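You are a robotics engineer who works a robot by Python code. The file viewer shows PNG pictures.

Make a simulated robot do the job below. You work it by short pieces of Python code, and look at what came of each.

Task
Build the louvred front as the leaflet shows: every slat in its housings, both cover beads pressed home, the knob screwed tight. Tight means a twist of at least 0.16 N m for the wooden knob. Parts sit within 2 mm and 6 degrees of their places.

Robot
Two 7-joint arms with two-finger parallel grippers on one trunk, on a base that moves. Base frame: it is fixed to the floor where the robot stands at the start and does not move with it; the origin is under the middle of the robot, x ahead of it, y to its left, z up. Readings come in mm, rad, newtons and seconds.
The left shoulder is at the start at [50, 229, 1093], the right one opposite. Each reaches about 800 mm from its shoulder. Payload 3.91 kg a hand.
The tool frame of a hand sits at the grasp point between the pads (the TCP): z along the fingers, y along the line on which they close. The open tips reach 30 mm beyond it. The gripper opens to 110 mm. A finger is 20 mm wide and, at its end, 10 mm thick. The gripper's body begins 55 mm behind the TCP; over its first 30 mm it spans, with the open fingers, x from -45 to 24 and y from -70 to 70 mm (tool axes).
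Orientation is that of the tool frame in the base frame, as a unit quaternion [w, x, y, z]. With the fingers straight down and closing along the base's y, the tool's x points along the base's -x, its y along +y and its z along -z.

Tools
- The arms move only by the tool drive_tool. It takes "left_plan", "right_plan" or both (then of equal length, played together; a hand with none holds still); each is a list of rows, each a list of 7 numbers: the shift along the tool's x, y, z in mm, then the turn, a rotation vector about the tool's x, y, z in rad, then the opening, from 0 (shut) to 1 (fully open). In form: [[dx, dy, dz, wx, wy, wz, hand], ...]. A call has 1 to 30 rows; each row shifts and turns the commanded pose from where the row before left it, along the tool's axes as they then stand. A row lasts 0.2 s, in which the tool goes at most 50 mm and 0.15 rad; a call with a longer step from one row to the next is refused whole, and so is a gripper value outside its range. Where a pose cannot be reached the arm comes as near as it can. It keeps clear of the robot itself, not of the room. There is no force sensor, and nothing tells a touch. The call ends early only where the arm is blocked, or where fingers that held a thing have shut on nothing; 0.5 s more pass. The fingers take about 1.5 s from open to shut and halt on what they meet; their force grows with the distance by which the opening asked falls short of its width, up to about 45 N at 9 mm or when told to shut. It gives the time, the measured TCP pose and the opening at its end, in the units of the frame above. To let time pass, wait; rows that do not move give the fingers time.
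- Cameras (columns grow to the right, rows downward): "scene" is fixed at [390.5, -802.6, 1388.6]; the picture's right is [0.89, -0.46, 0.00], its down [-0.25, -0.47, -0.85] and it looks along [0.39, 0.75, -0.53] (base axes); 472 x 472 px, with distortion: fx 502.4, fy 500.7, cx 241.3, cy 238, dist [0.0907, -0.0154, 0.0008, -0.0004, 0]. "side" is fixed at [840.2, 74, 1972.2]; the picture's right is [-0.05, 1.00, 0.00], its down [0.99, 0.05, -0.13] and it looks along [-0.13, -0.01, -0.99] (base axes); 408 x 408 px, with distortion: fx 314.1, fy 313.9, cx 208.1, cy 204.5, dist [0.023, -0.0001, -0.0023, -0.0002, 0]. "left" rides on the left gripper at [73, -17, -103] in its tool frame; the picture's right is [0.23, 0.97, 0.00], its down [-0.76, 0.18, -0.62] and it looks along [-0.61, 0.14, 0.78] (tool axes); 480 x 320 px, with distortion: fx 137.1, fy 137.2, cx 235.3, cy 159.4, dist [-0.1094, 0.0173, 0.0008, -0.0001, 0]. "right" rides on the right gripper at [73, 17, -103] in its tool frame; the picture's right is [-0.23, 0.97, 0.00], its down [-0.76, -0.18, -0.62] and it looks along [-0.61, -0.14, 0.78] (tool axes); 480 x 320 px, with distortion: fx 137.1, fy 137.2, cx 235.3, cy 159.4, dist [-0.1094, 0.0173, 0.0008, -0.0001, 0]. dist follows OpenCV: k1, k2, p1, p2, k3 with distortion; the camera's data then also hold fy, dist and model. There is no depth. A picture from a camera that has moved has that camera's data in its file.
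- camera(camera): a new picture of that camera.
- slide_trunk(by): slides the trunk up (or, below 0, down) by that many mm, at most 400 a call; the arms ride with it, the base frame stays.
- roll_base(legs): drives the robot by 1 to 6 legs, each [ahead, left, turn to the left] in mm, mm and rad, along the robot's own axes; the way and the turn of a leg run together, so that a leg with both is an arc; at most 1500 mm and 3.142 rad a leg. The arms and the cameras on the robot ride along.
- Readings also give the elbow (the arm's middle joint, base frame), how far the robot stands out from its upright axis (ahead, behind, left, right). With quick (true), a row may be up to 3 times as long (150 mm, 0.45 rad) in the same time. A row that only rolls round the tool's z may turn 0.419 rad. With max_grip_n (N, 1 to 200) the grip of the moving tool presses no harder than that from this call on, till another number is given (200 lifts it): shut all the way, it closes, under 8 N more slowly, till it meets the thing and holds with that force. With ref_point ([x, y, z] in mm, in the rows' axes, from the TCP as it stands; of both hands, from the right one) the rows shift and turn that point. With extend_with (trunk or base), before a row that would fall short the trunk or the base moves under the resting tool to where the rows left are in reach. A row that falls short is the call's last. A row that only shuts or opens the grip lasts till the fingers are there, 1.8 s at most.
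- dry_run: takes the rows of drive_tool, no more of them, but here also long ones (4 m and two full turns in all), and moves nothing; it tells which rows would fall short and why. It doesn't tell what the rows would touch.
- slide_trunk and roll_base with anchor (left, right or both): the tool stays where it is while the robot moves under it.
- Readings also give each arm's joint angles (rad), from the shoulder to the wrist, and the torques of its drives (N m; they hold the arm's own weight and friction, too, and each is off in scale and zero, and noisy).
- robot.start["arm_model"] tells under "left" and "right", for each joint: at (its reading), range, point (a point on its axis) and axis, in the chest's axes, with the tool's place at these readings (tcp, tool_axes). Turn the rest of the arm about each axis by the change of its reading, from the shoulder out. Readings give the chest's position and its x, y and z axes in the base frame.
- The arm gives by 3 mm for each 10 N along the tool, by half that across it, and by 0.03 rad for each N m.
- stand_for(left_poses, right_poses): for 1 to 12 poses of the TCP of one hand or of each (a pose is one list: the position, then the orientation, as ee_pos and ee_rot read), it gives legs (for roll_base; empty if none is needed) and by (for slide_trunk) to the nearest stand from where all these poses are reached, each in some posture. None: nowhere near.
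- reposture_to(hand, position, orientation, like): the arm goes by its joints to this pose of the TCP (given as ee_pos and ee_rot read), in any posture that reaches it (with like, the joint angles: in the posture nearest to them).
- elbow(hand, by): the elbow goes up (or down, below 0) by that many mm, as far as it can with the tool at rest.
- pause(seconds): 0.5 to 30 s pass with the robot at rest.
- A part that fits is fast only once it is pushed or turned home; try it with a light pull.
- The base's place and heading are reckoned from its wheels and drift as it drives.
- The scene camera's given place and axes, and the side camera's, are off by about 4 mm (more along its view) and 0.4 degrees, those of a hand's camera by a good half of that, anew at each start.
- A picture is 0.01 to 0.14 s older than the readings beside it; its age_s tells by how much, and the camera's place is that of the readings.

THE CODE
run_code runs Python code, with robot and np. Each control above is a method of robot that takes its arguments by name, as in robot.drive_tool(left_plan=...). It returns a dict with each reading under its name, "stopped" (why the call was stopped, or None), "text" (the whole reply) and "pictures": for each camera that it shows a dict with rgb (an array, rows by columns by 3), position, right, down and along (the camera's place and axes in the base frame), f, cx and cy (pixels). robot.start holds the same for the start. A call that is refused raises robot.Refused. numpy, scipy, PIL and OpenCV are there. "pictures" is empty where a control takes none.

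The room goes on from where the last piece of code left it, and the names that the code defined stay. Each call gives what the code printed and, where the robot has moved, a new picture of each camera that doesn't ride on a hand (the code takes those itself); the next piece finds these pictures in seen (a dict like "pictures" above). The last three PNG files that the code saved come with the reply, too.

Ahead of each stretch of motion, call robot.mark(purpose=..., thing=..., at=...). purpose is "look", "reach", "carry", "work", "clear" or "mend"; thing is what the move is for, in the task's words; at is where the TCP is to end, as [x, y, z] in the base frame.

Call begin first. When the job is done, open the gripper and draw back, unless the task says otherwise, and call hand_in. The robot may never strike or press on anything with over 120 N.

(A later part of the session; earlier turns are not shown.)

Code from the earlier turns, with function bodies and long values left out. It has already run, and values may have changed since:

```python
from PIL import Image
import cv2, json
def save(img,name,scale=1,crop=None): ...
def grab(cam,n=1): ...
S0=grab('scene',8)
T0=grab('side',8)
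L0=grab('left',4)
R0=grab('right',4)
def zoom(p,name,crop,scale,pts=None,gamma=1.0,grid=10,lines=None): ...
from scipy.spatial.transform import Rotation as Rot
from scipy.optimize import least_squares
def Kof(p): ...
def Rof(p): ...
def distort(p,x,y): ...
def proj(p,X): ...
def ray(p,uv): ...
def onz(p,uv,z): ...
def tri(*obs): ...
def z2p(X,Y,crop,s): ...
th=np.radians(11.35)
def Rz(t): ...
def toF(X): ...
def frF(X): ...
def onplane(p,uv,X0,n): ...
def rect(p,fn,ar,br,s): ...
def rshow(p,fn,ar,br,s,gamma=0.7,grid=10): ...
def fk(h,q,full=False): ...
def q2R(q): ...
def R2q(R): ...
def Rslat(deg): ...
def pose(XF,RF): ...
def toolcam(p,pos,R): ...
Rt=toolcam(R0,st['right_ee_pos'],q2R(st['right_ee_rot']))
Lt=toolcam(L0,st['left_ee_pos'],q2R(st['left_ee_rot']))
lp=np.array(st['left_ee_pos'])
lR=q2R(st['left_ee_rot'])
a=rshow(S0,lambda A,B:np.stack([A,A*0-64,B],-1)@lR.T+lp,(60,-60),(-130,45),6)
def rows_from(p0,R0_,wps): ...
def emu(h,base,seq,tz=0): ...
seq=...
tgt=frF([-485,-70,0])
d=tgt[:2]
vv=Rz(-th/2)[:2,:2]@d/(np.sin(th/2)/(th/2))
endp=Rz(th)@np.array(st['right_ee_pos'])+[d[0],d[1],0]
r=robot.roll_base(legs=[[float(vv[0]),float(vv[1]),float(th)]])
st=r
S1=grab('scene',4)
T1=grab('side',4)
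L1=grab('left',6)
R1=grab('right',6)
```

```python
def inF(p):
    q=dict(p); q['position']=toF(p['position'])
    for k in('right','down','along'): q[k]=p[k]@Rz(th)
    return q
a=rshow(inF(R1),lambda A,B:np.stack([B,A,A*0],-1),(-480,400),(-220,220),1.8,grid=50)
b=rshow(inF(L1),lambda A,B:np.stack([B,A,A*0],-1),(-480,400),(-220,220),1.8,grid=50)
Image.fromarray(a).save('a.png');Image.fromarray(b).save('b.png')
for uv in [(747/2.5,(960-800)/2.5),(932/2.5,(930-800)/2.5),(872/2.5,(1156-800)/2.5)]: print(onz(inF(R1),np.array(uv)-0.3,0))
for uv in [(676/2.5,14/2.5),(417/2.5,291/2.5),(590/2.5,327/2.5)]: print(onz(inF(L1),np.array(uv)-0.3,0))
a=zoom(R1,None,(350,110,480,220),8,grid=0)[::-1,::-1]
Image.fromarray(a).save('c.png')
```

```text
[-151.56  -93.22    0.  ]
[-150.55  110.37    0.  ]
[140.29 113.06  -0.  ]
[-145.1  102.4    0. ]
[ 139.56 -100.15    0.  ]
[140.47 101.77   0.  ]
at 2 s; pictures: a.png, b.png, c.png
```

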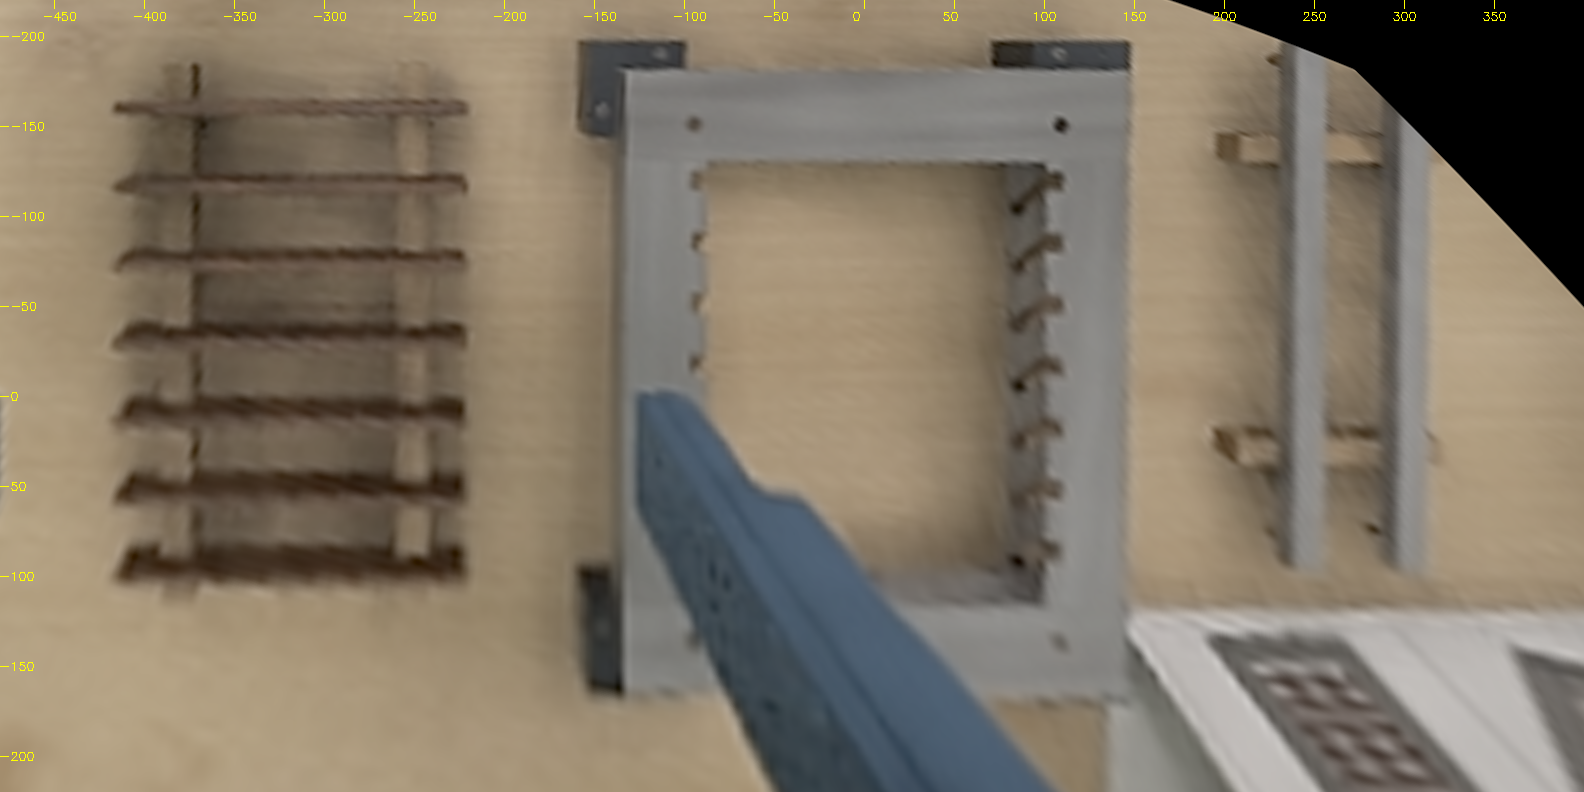

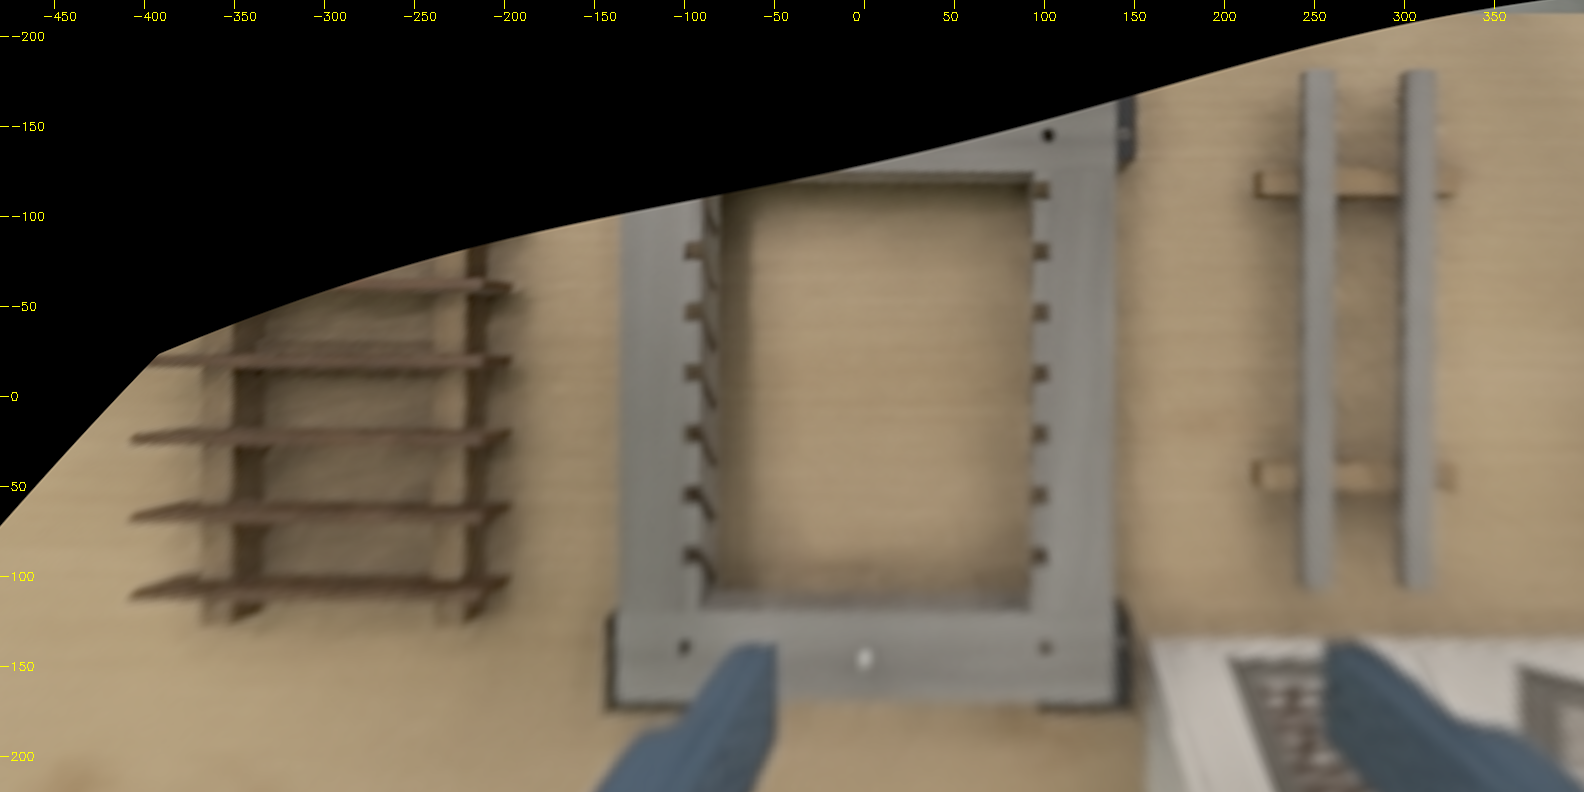

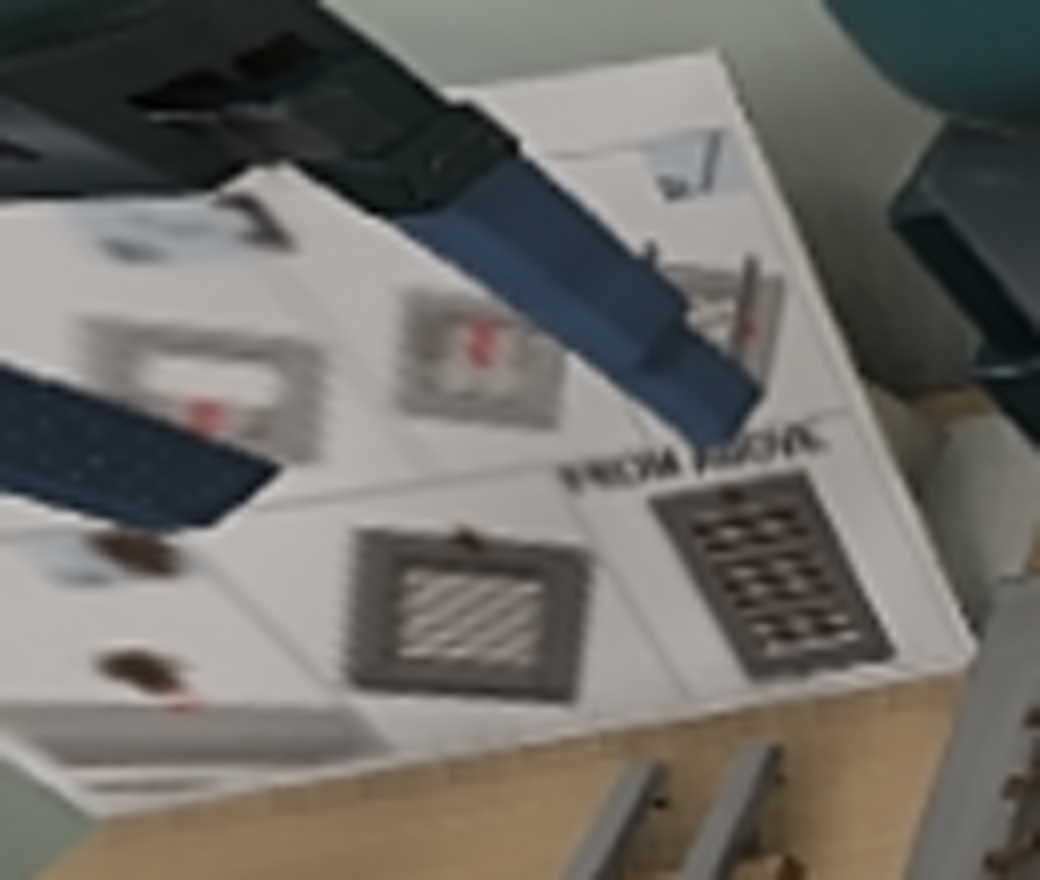

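```python
from scipy.spatial.transform import Slerp
from scipy.ndimage import gaussian_filter1d, map_coordinates
cmd={h:[np.array(st[h+'_ee_pos'],float),q2R(st[h+'_ee_rot']),1.0] for h in('left','right')}
LOG=[]
def meas(h): return np.array(st[h+'_ee_pos'],float),q2R(st[h+'_ee_rot'])
def measF(h):
    p,R=meas(h); return toF(p),Rz(th).T@R
def cmdF(h): return toF(cmd[h][0]),Rz(th).T@cmd[h][1]
def plan(h,wps,v=45,w=0.14,blend=0.6,ease=True,start=None):
    # wps: (pos F, rot F, opening mm or None[, v])
    p,R,g=start or cmd[h]; Ps=[p];Rs=[R];Gs=[g];Ts=[0.]
    for wp in wps:
        p1=frF(wp[0]);R1_=Rz(th)@wp[1];g1=Gs[-1] if wp[2] is None else wp[2]/110
        vv=wp[3] if len(wp)>3 else v
        dt=max(np.linalg.norm(p1-Ps[-1])/vv,Rot.from_matrix(Rs[-1].T@R1_).magnitude()/w,1e-3)
        Ps.append(p1);Rs.append(R1_);Gs.append(g1);Ts.append(Ts[-1]+dt)
    T=Ts[-1];Ps=np.array(Ps)
    rv=np.array([Rot.from_matrix(Rs[0].T@x).as_rotvec() for x in Rs])
    D=np.hstack([Ps,rv,np.array(Gs)[:,None]])
    pad=2*blend if ease else 0
    n=max(1,int(np.ceil(T+pad-1e-6))); out=[]
    for k in range(1,n+1):
        t=k/n*(T+pad)
        ts=np.linspace(t-pad,t,21)
        d=np.array([np.interp(ts,Ts,D[:,j]).mean() for j in range(7)])
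        out.append((d[:3],Rs[0]@Rot.from_rotvec(d[3:6]).as_matrix(),float(np.clip(d[6],0,1))))
    return out
def report(h):
    p,R=measF(h);pc,Rc=cmdF(h)
    print(h,'t',st['time'],'F',p,'err',p-pc,'rot mrad',1000*Rot.from_matrix(R@Rc.T).as_rotvec(),'w',st[h+'_width'],'stop',st['stopped'])
    print('   q',st[h+'_joint angles'],'tq',st[h+'_joint torques'],'chest z',st['chest position'][2])
def run(h,pl,dry=False,**kw):
    global st
    rows=rows_from(cmd[h][0],cmd[h][1],pl)
    if dry: return robot.dry_run(**{h+'_plan':rows})['text']
    r=robot.drive_tool(**{h+'_plan':rows},**kw); st=r
    cmd[h]=list(pl[-1]); LOG.append((h,list(cmd[h]),{k:v for k,v in r.items() if k!='pictures'}))
    report(h)
    extra=[k for k in r if k not in robot.start]
    if extra: print({k:r[k] for k in extra})
    if r['stopped']: print(r['text'])
    return r
def go(h,wps,check=True,kw={},**k):
    pl=plan(h,wps,**k)
    if check:
        t=run(h,pl,dry=True)
        if 'every row is in reach' not in t: raise RuntimeError(t)
    return run(h,pl,**kw)
def grip(h,mm,**kw): return run(h,[(cmd[h][0],cmd[h][1],mm/110)],**kw)
def mark(p,t,XF): robot.mark(purpose=p,thing=t,at=[float(x) for x in frF(XF)])
def grab(cam,n=4):
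    ps=[robot.camera(camera=cam)['pictures'][cam] for i in range(n)]
    p=dict(ps[-1]); p['f32']=np.mean([q['rgb'].astype(np.float32) for q in ps],0)
    p['rgb']=np.clip(p['f32']+0.5,0,255).astype(np.uint8); p['cam']=cam
    p['st']={k:v for k,v in st.items() if k not in('pictures','text')}; p['cmd']={h:list(cmd[h]) for h in cmd}
    return p
for p_,c_ in((R1,'right'),(L1,'left'),(S1,'scene'),(T1,'side')):
    p_['cam']=c_;p_['st']={k:v for k,v in st.items() if k not in('pictures','text')}; p_['cmd']={h:list(cmd[h]) for h in cmd}
mark('reach','slat 1',[-154,-321,70])
r=go('right',[([-154,-321,70],Rslat(90),24)])
print(r['pictures'].keys())
R2=grab('right',6);S2=grab('scene');T2=grab('side')
zoom(R2,'a.png',(0,0,480,240),3.3,gamma=0.7,grid=20)
```

```text
right t 5.4 F [-151.57 -319.06   67.47] err [ 2.43  1.94 -2.53] rot mrad [3.09 2.53 0.12] w 24.2 stop None
   q [1.915, 1.203, -1.911, 2.309, -1.487, 1.475, -0.482] tq [7.5, -1.91, 4.88, 0.27, 0.18, -0.02, -0.04] chest z 1092.1
{"right joints allow a turn about the tool's z of": [3.491, -2.443]}
dict_keys([])
at 5 s; pictures: scene, side, a.png
```

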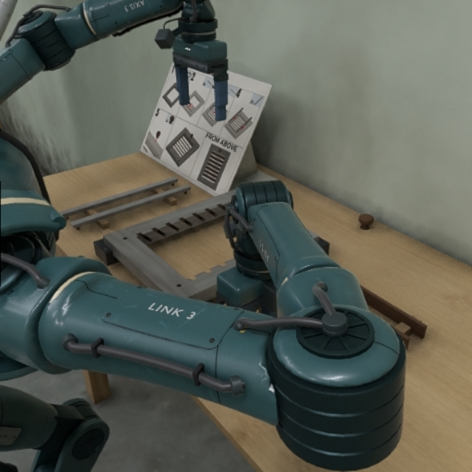

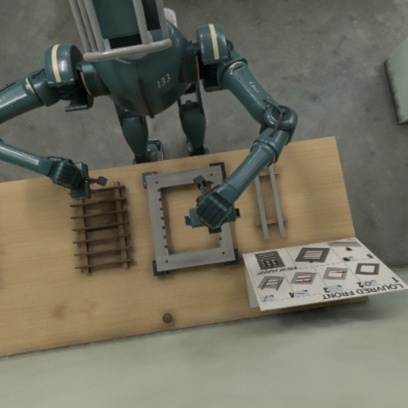

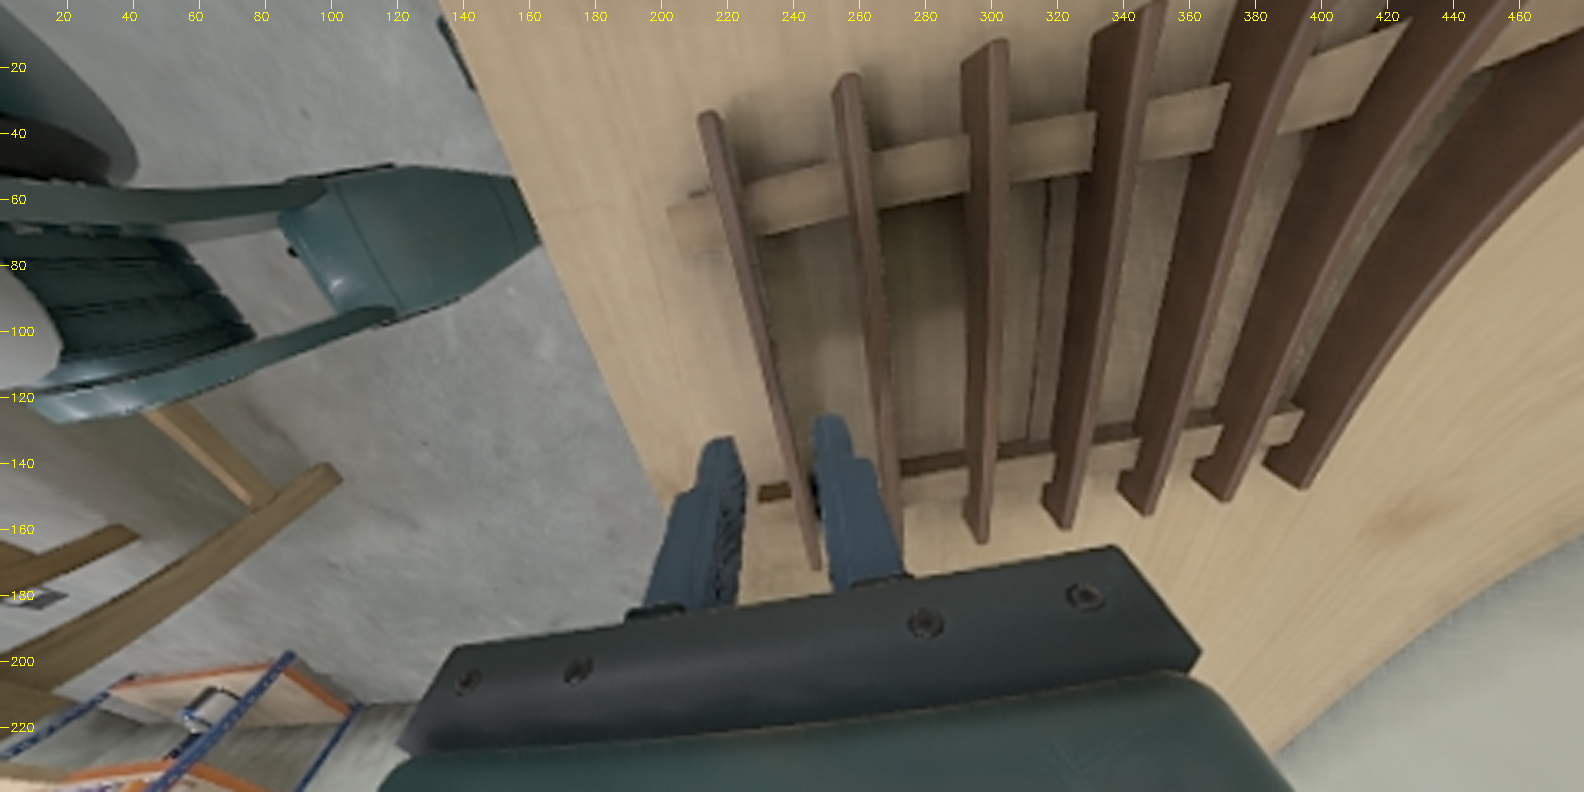

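```python
from scipy.ndimage import spline_filter
def img_of(p):
    if 'spl' not in p: p['spl']=[spline_filter(p['f32'][...,c].astype(float),3) for c in range(3)]
    return p['spl']
def setpose(p,pos,R):
    img_of(p); q=dict(p); q['position']=np.array(pos,float); q['right'],q['down'],q['along']=R[:,0],R[:,1],R[:,2]; return q
def find_edges(p,X,Tn,rng=2.5,thr=4,wcol=None):
    uv=proj(p,X); t=proj(p,X+0.5*Tn)-uv; t/=np.linalg.norm(t,axis=1)[:,None]+1e-9; n=np.stack([-t[:,1],t[:,0]],1)
    s=np.arange(-rng-0.5,rng+0.51,0.1); sp=img_of(p); prof=0
    for o in(-0.7,0,0.7):
        Q=uv[:,None,:]+s[None,:,None]*n[:,None,:]+o*t[:,None,:]
        prof=prof+np.stack([map_coordinates(sp[c],[Q[...,1],Q[...,0]],order=3,prefilter=False,mode='nearest') for c in range(3)],-1)/3
    g=prof[:,10:]-prof[:,:-10]; s=s[5:-5]
    if wcol is not None: g=g@np.array(wcol).T
    m=np.linalg.norm(g,axis=2); k=m.argmax(1); i=np.arange(len(X))
    Hh,Ww=p['f32'].shape[:2]
    c=(X-p['position'])@Rof(p)
    ok=(k>0)&(k<len(s)-1)&(m[i,k]>thr)&(uv[:,0]>3)&(uv[:,0]<Ww-4)&(uv[:,1]>3)&(uv[:,1]<Hh-4)&(c[:,2]>10)
    k=np.clip(k,1,len(s)-2); a,b,c=m[i,k-1],m[i,k],m[i,k+1]
    d=s[k]+0.1*0.5*(a-c)/(a-2*b+c-1e-9)
    return uv+d[:,None]*n,n,ok,m[i,k]
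def seg(a,b,n,m=0.0):
    a=np.array(a,float);b=np.array(b,float); L=np.linalg.norm(b-a); t=(b-a)/L
    return a+np.linspace(m,L-m,n)[:,None]*t, np.tile(t,(n,1))
def cat(ss): return np.vstack([s[0] for s in ss]),np.vstack([s[1] for s in ss])
def finger_edges(w,t1=9,t2=14,dw=0,xb=-10):
    ss=[]
    for sg in(-1,1):
        y=w/2+dw
        if sg<0 or w>60: ss+= [seg([xb,sg*y,-15],[xb,sg*y,26],10),seg([xb,sg*y,30],[10,sg*y,30],6,3)]
        ss+=[seg([10,sg*y,30],[10,sg*(y+t1),30],3,3.5)]
        if sg<0 or w>20: ss+=[seg([10,sg*(y+t1),10],[10,sg*(y+t1),25],5),seg([10,sg*(y+t2),-12],[10,sg*(y+t2),-3],4),seg([10,sg*(y+t2),-36],[10,sg*(y+t2),-26],4)]
    return cat(ss)
Rn={'right':Rof(Rt),'left':Rof(Lt)}
z_=np.array([-0.607,-0.1418,0.782]);z_/=np.linalg.norm(z_);x_=np.array([z_[1],-z_[0],0]);x_/=np.linalg.norm(x_)
Rn['right']=np.array([x_,np.cross(z_,x_),z_]).T
z_=z_*[1,-1,1];x_=x_*[-1,1,1];Rn['left']=np.array([x_,np.cross(z_,x_),z_]).T
tn={'right':np.array([73,17,-103.]),'left':np.array([73,-17,-103.])}
def mount(h,m): return tn[h]+m[:3],Rot.from_rotvec(np.array(m[3:6])/1000).as_matrix()@Rn[h]
ims=[(R0,110),(R1,110),(R2,24.1)]
x=np.array([-2.5,0,0,0,0,0,9,14,0,-10.])
for it,rng in enumerate((3,2,1.5,1.2)):
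    ob=[find_edges(setpose(p,*mount('right',x)),*finger_edges(w,*x[6:]),rng=rng,thr=10) for p,w in ims]
    def res(x):
        r=[(((proj(setpose(p,*mount('right',x)),finger_edges(w,*x[6:])[0])-o[0])*o[1]).sum(1))[o[2]]/0.2 for (p,w),o in zip(ims,ob)]
        return np.concatenate(r+[x[:3]/3,x[3:6]/3])
    s=least_squares(res,x,loss='soft_l1');x=s.x;print(x,np.std(s.fun),len(s.fun))
print(np.sqrt(np.diag(np.linalg.inv(s.jac.T@s.jac))))
mR=x[:6].copy(); fing=x[6:].copy()
zoom(R2,'a.png',(185,115,285,195),12,gamma=0.6,pts=proj(setpose(R2,*mount('right',x)),finger_edges(24.1,*x[6:])[0]))
def poses3(p,h=None):
    h=h or p['cam']; s=p['st']; out={'ee':(np.array(s[h+'_ee_pos']),q2R(s[h+'_ee_rot']))}
    if p['cam']==h:
        R=Rof(p)@Rn[h].T; out['cam']=(p['position']-R@tn[h],R)
    pc,Rc=fk(h,s[h+'_joint angles']); A=np.array(s['chest axes']).T
    out['fk']=(A@pc+s['chest position'],A@Rc); out['cmd']=tuple(p['cmd'][h][:2])
    return out
def show3(p,h=None):
    o=poses3(p,h)
    for k,(a,R) in o.items(): print(k,toF(a),1000*Rot.from_matrix(Rz(th).T@R@o['cmd'][1].T@Rz(th)).as_rotvec())
show3(R1);show3(R2);show3(L1)
print(st['text'])
```

```text
[-0.82 -0.11  0.17  3.96  1.2  -2.32  9.15 13.59  1.2  -9.85] 1.2798323023031708 179
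[-0.72 -0.09 -0.07  3.65  1.02 -2.04  9.19 13.63  1.28 -9.92] 1.1537584023971195 181
[-0.75 -0.04 -0.03  3.88  1.12 -1.79  9.18 13.61  1.27 -9.91] 1.1674795434058263 182
[-0.79  0.01  0.02  4.15  1.14 -1.53  9.17 13.61  1.25 -9.91] 1.0528141173401602 181
[0.19 0.16 0.32 0.93 1.88 0.82 0.09 0.1  0.09 0.13]
ee [-124.49 -271.05  316.07] [ 0. -0. -0.]
cam [-125.3  -270.87  315.5 ] [ 2.96 -0.82  2.57]
fk [-124.13 -270.89  315.31] [ 1.89 -1.09  2.51]
cmd [-124.49 -271.05  316.07] [ 0. -0. -0.]
ee [-151.57 -319.06   67.47] [3.09 2.53 0.12]
cam [-152.5  -318.74   67.58] [6.09 3.09 0.9 ]
fk [-152.12 -319.69   67.49] [ 3.53  4.16 -1.4 ]
cmd [-154. -321.   70.] [ 0.  0. -0.]
ee [ 34.88  75.25 265.57] [-0.  0. -0.]
cam [ 34.48  74.73 265.61] [ 3.08  0.93 -0.5 ]
fk [ 33.89  75.94 264.1 ] [ 3.6   0.57 -0.11]
cmd [ 34.88  75.25 265.57] [-0.  0. -0.]
time: 5.4
left_ee_pos: [758.7, 80.8, 1110.6]
left_ee_rot: [-0.001, -0.102, 0.995, 0.0]
left_width: 109.8
left_joint angles: [1.939, 0.421, -1.489, 1.218, -1.323, 1.899, -2.288]
left_joint torques: [21.83, 1.36, 6.18, -3.54, 0.15, -0.06, -0.04]
left_elbow: [522.9, 238.0, 1198.7]
right_ee_pos: [653.5, -341.9, 912.5]
right_ee_rot: [-0.002, 0.634, 0.774, 0.0]
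right_width: 24.2
right_joint angles: [1.915, 1.203, -1.911, 2.309, -1.487, 1.475, -0.482]
right_joint torques: [7.5, -1.91, 4.88, 0.27, 0.18, -0.02, -0.04]
right_elbow: [551.5, -625.1, 1132.1]
right joints allow a turn about the tool's z of: [3.491, -2.443]
trunk travel left (down, up): [-313.0, 190.0]
robot x, y, heading: [281.0, -158.6, 0.204]
stands out: [569.0, 295.0, 403.0, 575.0]
chest position: [276.9, -158.8, 1092.1]
chest axes: [[0.9792, 0.2031, -0.0001], [-0.2031, 0.9792, 0.0], [0.0, 0.0, 1.0]]
at 5 s; pictures: a.png
```

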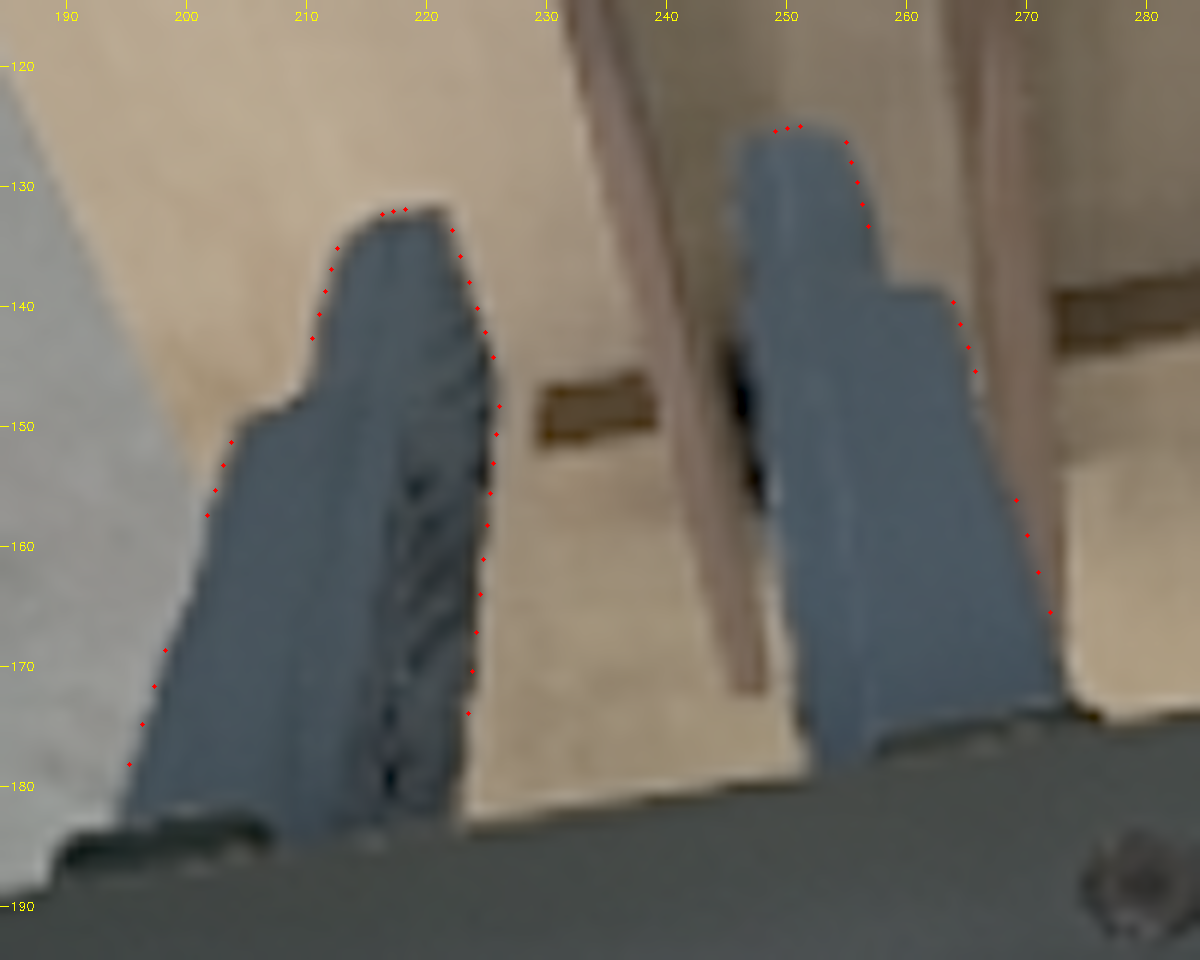

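```python
zoom(R2,'a.png',(200,0,360,80),10,gamma=0.6)
zoom(R2,'b.png',(280,100,410,180),11,gamma=0.6)
zoom(S0,'c.png',(265,365,360,430),14,gamma=0.6)
```

```text
at 5 s; pictures: a.png, b.png, c.png
```

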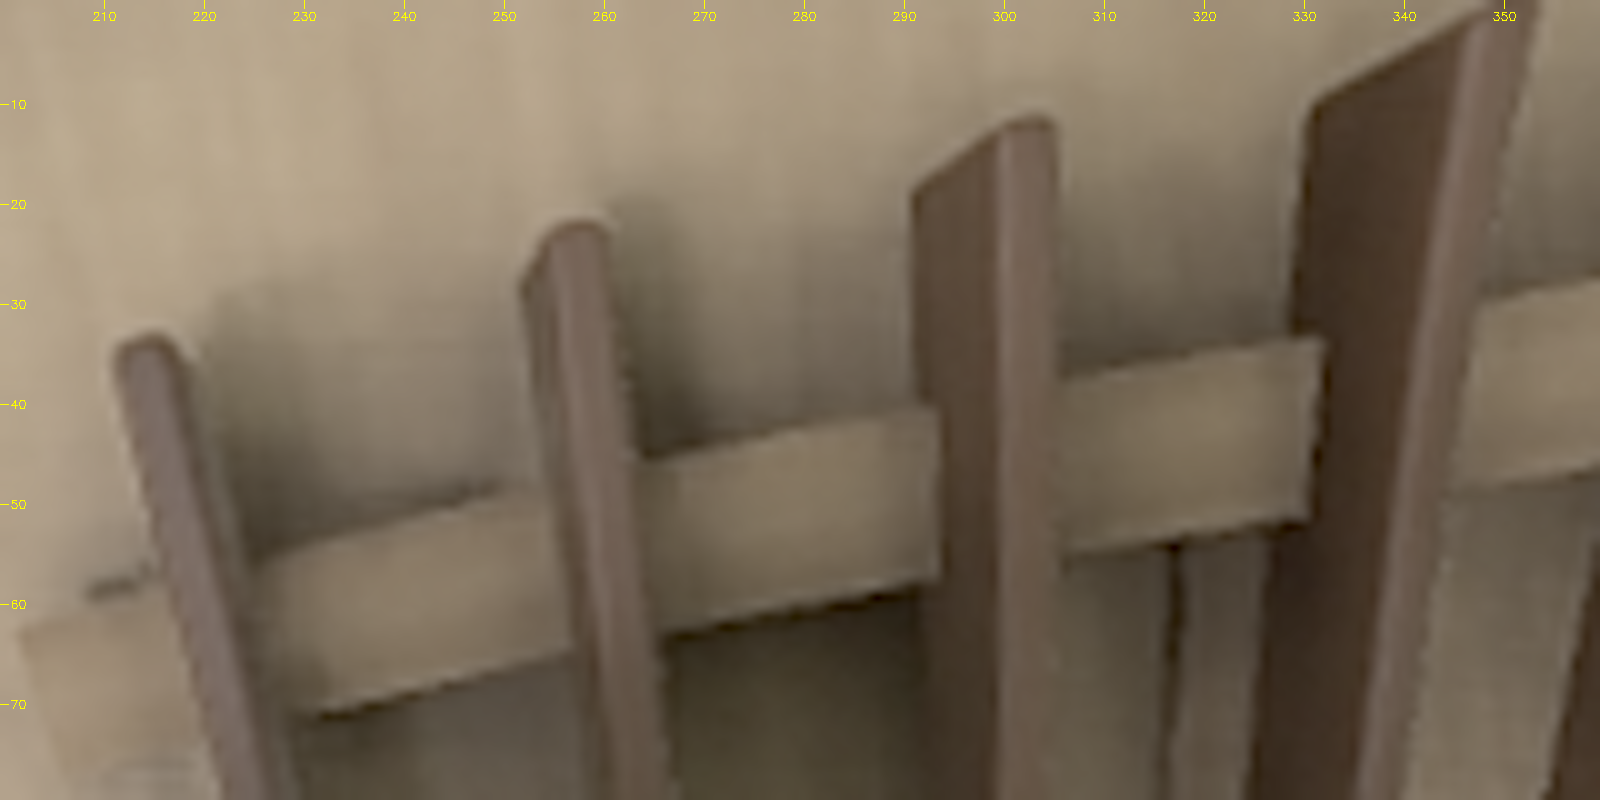

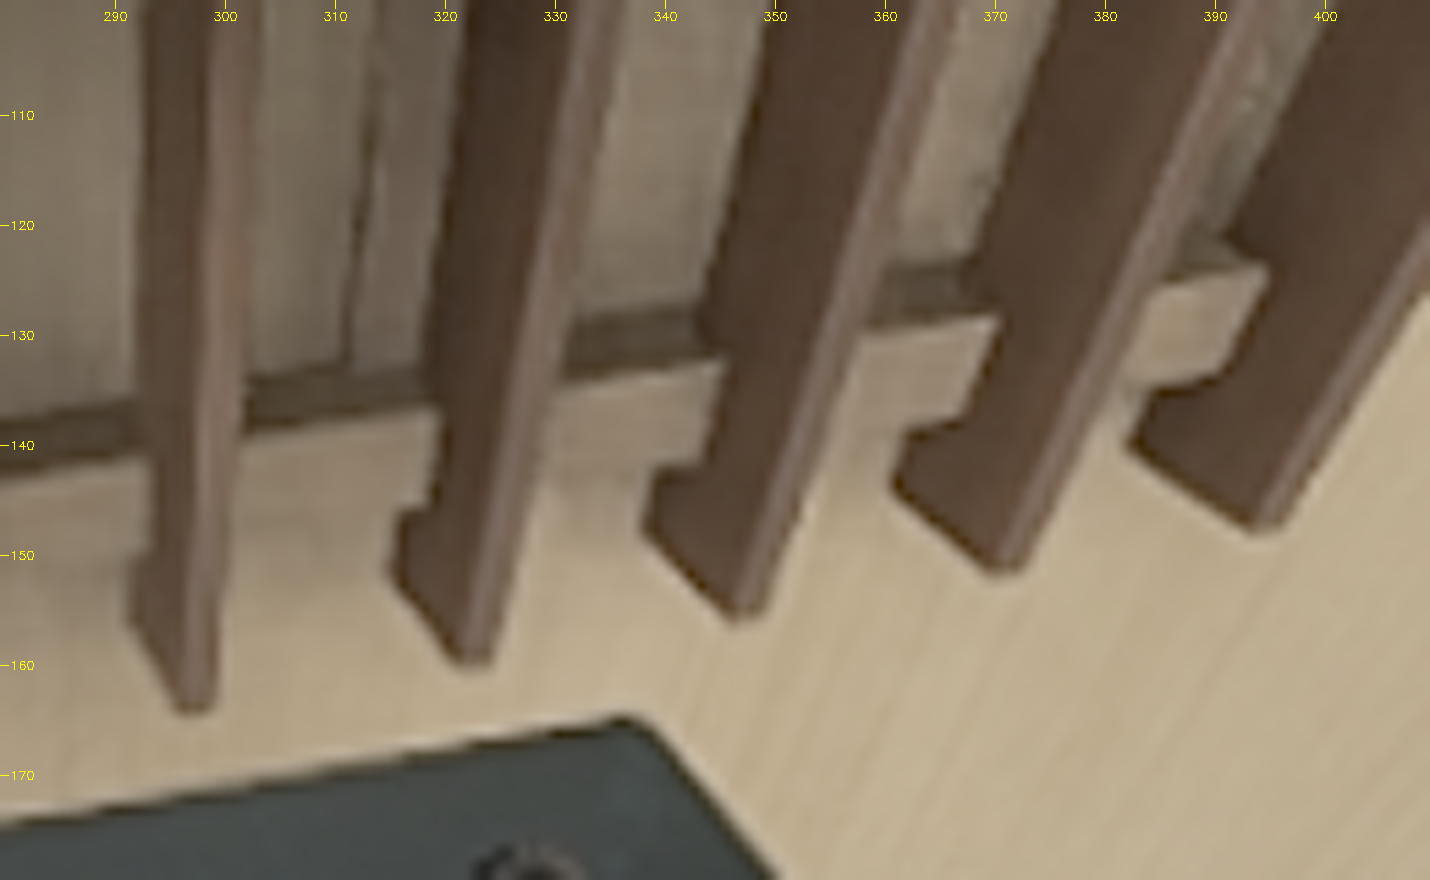

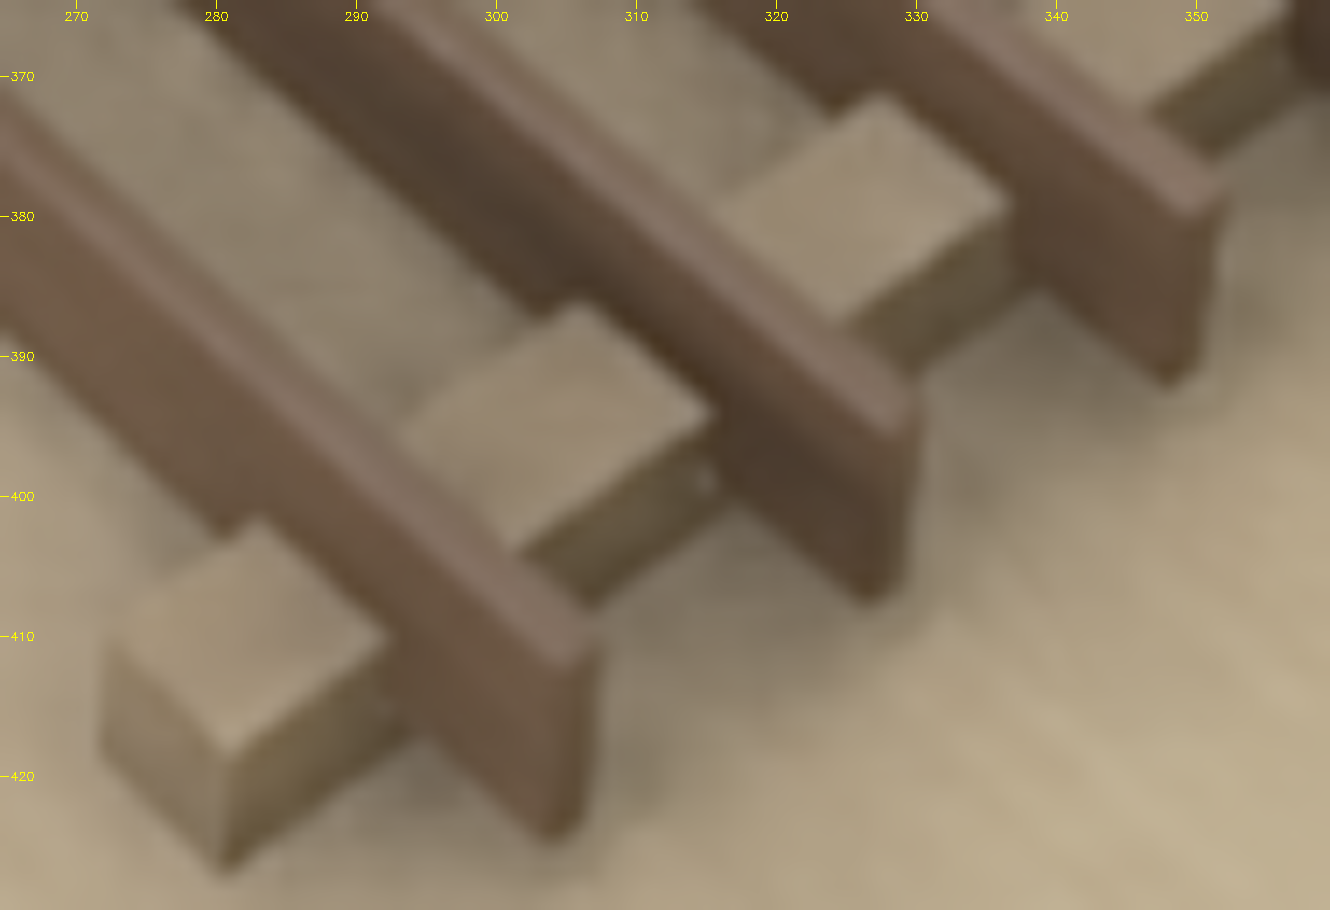

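```python
def box_sil(cam,c,R,hs,r,step=(4,12,4),cam0=None,c0=None,R0_=None,margin=2.5):
    # silhouette samples of rounded box; choice of edges fixed by cam0 (local coords)
    cl=R.T@(cam-c); cl0=cl if cam0 is None else cam0[0]; hs=np.array(hs,float); hs0=hs if cam0 is None else cam0[1]; ss=[]
    for k in range(3):
        i,j=(k+1)%3,(k+2)%3
        for si in(-1,1):
            for sj in(-1,1):
                if (si*cl0[i]>hs0[i])==(sj*cl0[j]>hs0[j]): continue
                e=np.array([si*(hs[i]-r),sj*(hs[j]-r)]); d=e-cl[[i,j]]; nn=np.array([-d[1],d[0]])/np.linalg.norm(d)
                if nn@[si,sj]<0: nn=-nn
                e=e+r*nn; n=max(1,int((2*hs0[k]-2*margin)/step[k])+1)
                X=np.zeros((n,3));X[:,i]=e[0];X[:,j]=e[1];X[:,k]=np.linspace(-1,1,n)*(hs[k]-margin) if n>1 else 0
                T=np.zeros((n,3));T[:,k]=1; ss.append((X,T))
    X,T=cat(ss); return X@R.T+c,T@R.T,(cl,hs),X
PM=dict(ao=173.3,bo=138.5,ai=122.3,bi=92,thk=28,x0=-112.,pitch=34.1,wm=10,ye=101.5,ang=45,dep=33,
 SL=202,SW=30,ST=6,Sr=1.2,Sz=-13,Syaw=0,ox=-3,oy=4,oz=0,oyaw=0)
for i in range(7): PM['sx%d'%i]=-150+45*i;PM['sy%d'%i]=-324;PM['sl%d'%i]=0;PM['sw%d'%i]=0
SIG={k:10 for k in PM};SIG.update(Sr=0.3,Syaw=20,oyaw=20,pitch=1)
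for i in range(7): SIG['sl%d'%i]=15;SIG['sw%d'%i]=2
for j in range(6):
    PM['mright%d'%j]=mR[j];SIG['mright%d'%j]=(0.5,0.3,0.6,1.5,2.5,1.5)[j]
    PM['mleft%d'%j]=0;SIG['mleft%d'%j]=3
PRI=dict(PM)
def frame_edges(P,cam0,hous=range(7),inner=True):
    ao,bo,ai,bi,t=P['ao'],P['bo'],P['ai'],P['bi'],P['thk'];ss=[]
    for s in(-1,1):
        ss+=[seg([s*ao,-bo,0],[s*ao,bo,0],16,50),seg([-ao,s*bo,0],[ao,s*bo,0],20,50),seg([s*ai,-bi,0],[s*ai,bi,0],16,8)]
        if s*cam0[0]>260: ss+=[seg([s*ao,-bo,-t],[s*ao,bo,-t],8,70)]
        if s*cam0[1]>260: ss+=[seg([-ao,s*bo,-t],[ao,s*bo,-t],8,70)]
        a=np.radians(P['ang']);d=np.array([np.cos(a),0,-np.sin(a)])
        for i in hous:
            x=P['x0']+P['pitch']*i;w=P['wm']/2
            ss+=[seg([x+w,s*bi,0],[x+P['pitch']-w,s*bi,0],3,6)]
            ss+=[seg([x-w,s*P['ye'],0],[x+w,s*P['ye'],0],2,4)]
            for e in(-1,1):
                ss+=[seg([x+e*w,s*bi,0],[x+e*w,s*P['ye'],0],2,3.5)]
                if inner and (92-s*cam0[1])>0.6*cam0[2]:
                    o=np.array([x+e*w,s*bi,0]); ss+=[seg(o,o+d*(P['dep']-e*w*0.7),4,6)]
            if inner and (92-s*cam0[1])>0.6*cam0[2]:
                o=np.array([x,s*bi,0])+d*P['dep'];nn=np.array([np.sin(a),0,np.cos(a)]); ss+=[seg(o-nn*3,o+nn*3,1,3)]
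    return cat(ss)
def rack_pose(P,i):
    R=Rz((P['Syaw']+P['sw%d'%i])/1000)@Rot.from_euler('y',P['sl%d'%i]/1000).as_matrix()
    return np.array([P['sx%d'%i],P['sy%d'%i],P['Sz']])-R[:,2]*P['SW']/2,R
def toM(P,X): return (np.asarray(X,float)-[P['ox'],P['oy'],P['oz']])@Rz(P['oyaw']/1000)
def frM(P,X): return np.asarray(X,float)@Rz(P['oyaw']/1000).T+[P['ox'],P['oy'],P['oz']]
def tcpF(p,h=None):
    o=poses3(p,h); wp={'ee':1,'cam':1,'fk':0.25};wr={'ee':1,'cam':1,'fk':0.6}
    ks=[k for k in o if k!='cmd']
    pos=sum(wp[k]*o[k][0] for k in ks)/sum(wp[k] for k in ks)
    R=Rot.from_matrix([o[k][1] for k in ks]).mean([wr[k] for k in ks]).as_matrix()
    return toF(pos),Rz(th).T@R
VIEWS={}
def addview(name,p,frame=True,slats=(),mask=None,sig=0.25,**kw):
    v=dict(p=p,frame=frame,slats=slats,mask=mask,sig=sig,**kw); VIEWS[name]=v
    hand=p.get('cam') in('left','right')
    if hand: v['tcp']=tcpF(p)
    else: q=inF(p); v['pose']=(q['position'],Rof(q))
    for j in range(6):
        k='%s_%d'%(name,j); PM[k]=PRI[k]=0.; SIG[k]=((0.35,1.2) if hand else (6,10))[j//3]
def vtcp(P,name):
    v=VIEWS[name]; d=np.array([P['%s_%d'%(name,j)] for j in range(6)])
    return toM(P,v['tcp'][0])+d[:3], Rot.from_rotvec(d[3:]/1000).as_matrix()@Rz(-P['oyaw']/1000)@v['tcp'][1]
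def vcam(P,name):
    v=VIEWS[name];p=v['p']
    if 'tcp' in v:
        h=p['cam'];t,R=mount(h,np.array([P['m%s%d'%(h,j)] for j in range(6)])); a,A=vtcp(P,name)
        return setpose(p,a+A@t,A@R)
    d=np.array([P['%s_%d'%(name,j)] for j in range(6)])
    return setpose(p,v['pose'][0]+d[:3],Rot.from_rotvec(d[3:]/1000).as_matrix()@v['pose'][1])
def robotmask(p,dil=5):
    f=p['f32']; m=((f[...,2]>f[...,0]+9)|(f[...,1]>f[...,0]+9)).astype(np.uint8)
    m=cv2.morphologyEx(m,cv2.MORPH_OPEN,np.ones((3,3),np.uint8))
    if p.get('cam')=='right': cv2.fillPoly(m,[np.array([[137,195],[338,163],[368,195],[480,320],[60,320]])],1)
    if p.get('cam')=='left': cv2.fillPoly(m,[np.array([[108,185],[128,158],[330,192],[400,320],[40,320]])],1)
    return cv2.dilate(m,np.ones((dil,dil),np.uint8))>0
def vedges(P,name,init=False):
    v=VIEWS[name];c=vcam(P,name);ss=[]
    if init: v['cam0']=c['position'].copy();v['b0']={}
    if v['frame']: ss.append(frame_edges(P,v['cam0'],v.get('hous',range(7))))
    for i in v['slats']:
        X,T,b0,Xl=box_sil(c['position'],*rack_pose(P,i),[P['ST']/2,P['SL']/2,P['SW']/2],P['Sr'],step=(3,8,5),cam0=v['b0'].get(i))
        if init: v['b0'][i]=b0; v['b0'][('k',i)]=~((Xl[:,2]<0)&(abs(abs(Xl[:,1])-72)<22))
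        k=v['b0'][('k',i)]; ss.append((X[k],T[k]))
    if 'extra' in v: ss.append(v['extra'](P,name,c,init))
    return (c,)+cat(ss)
def measure(name,rng):
    v=VIEWS[name];c,X,T=vedges(PM,name,True);uv,n,ok,m=find_edges(c,X,T,rng=rng,thr=7)
    if 'rm' not in v:
        v['rm']=robotmask(v['p']).astype(np.uint8)
        for poly in (v['mask'] or []): cv2.fillPoly(v['rm'],[np.array(poly,np.int32)],1)
    Hh,Ww=v['rm'].shape; uv=np.nan_to_num(uv)
    ok&=v['rm'][np.clip(uv[:,1].round(),0,Hh-1).astype(int),np.clip(uv[:,0].round(),0,Ww-1).astype(int)]==0
    if 'vis' in v: ok&=v['vis'](PM,name,c,X)
    v['obs']=(uv,n,ok,np.minimum(1,m/30)/v['sig'])
def vres(P,name):
    c,X,T=vedges(P,name);uv,n,ok,w=VIEWS[name]['obs']
    return (((proj(c,X[ok])-uv[ok])*n[ok]).sum(1)*w[ok])
def BA(names,free,rngs=(3,2,1.5),verbose=True):
    free=list(free)+['%s_%d'%(n,j) for n in names for j in range(6) if not VIEWS[n].get('fixed')]
    for rng in rngs:
        for n in names: measure(n,rng[n] if isinstance(rng,dict) else rng)
        for it in range(2):
            r0=[vres(PM,n) for n in names]; J=[]
            for k in free:
                P=dict(PM);P[k]+=0.01
                own=k.rsplit('_',1)[0] if '_' in k and k.rsplit('_',1)[0] in VIEWS else None
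                J.append(np.concatenate([(vres(P,n)-r)/0.01 if own in(None,n,VIEWS[n].get('link')) else 0*r for n,r in zip(names,r0)]))
            J=np.array(J).T;r=np.concatenate(r0);sg=np.array([SIG[k] for k in free]);x0=np.array([PM[k]-PRI[k] for k in free]);dx=0*x0
            for _ in range(8):
                e=r+J@dx;w=1/(1+(e/1.5)**2) if _>1 or it else 1/np.sqrt(1+e**2)
                A=J.T@(J*w[:,None])+np.diag(1/sg**2); dx=-np.linalg.solve(A,J.T@(w*r)+x0/sg**2)
            for k,d in zip(free,dx): PM[k]+=d
    sd=np.sqrt(np.diag(np.linalg.inv(A)))
    if verbose:
        print({n:(len(r),round(float(np.median(abs(r))),2)) for n,r in zip(names,r0)})
        print(' '.join('%s=%.2f(%.2f)'%(k,PM[k],s) for k,s in zip(free,sd)))
def vshow(name,fn,crop,s,gamma=0.7):
    c,X,T=vedges(PM,name,'obs' not in VIEWS[name]);ok=VIEWS[name]['obs'][2] if 'obs' in VIEWS[name] else np.ones(len(X),bool)
    uv=proj(c,X[ok]);uv=uv[(abs(uv)<2000).all(1)]
    return zoom(c,fn,crop,s,pts=uv,gamma=gamma)
addview('S0',S0,slats=range(7));addview('T0',T0,slats=range(7),sig=0.4,hous=[]);addview('R1',R1,slats=range(7),sig=0.35);addview('R2',R2,frame=False,slats=range(7));addview('L1',L1,slats=range(2,7),sig=0.35)
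PM.update(ox=-5,oy=5)
BA(['S0','T0'],[],(2,2),False)
vshow('R2','a.png',(180,0,480,180),5);vshow('R1','b.png',(170,10,420,170),6);vshow('S0','c.png',(85,170,440,440),4)
```

```text
at 5 s; pictures: a.png, b.png, c.png
```

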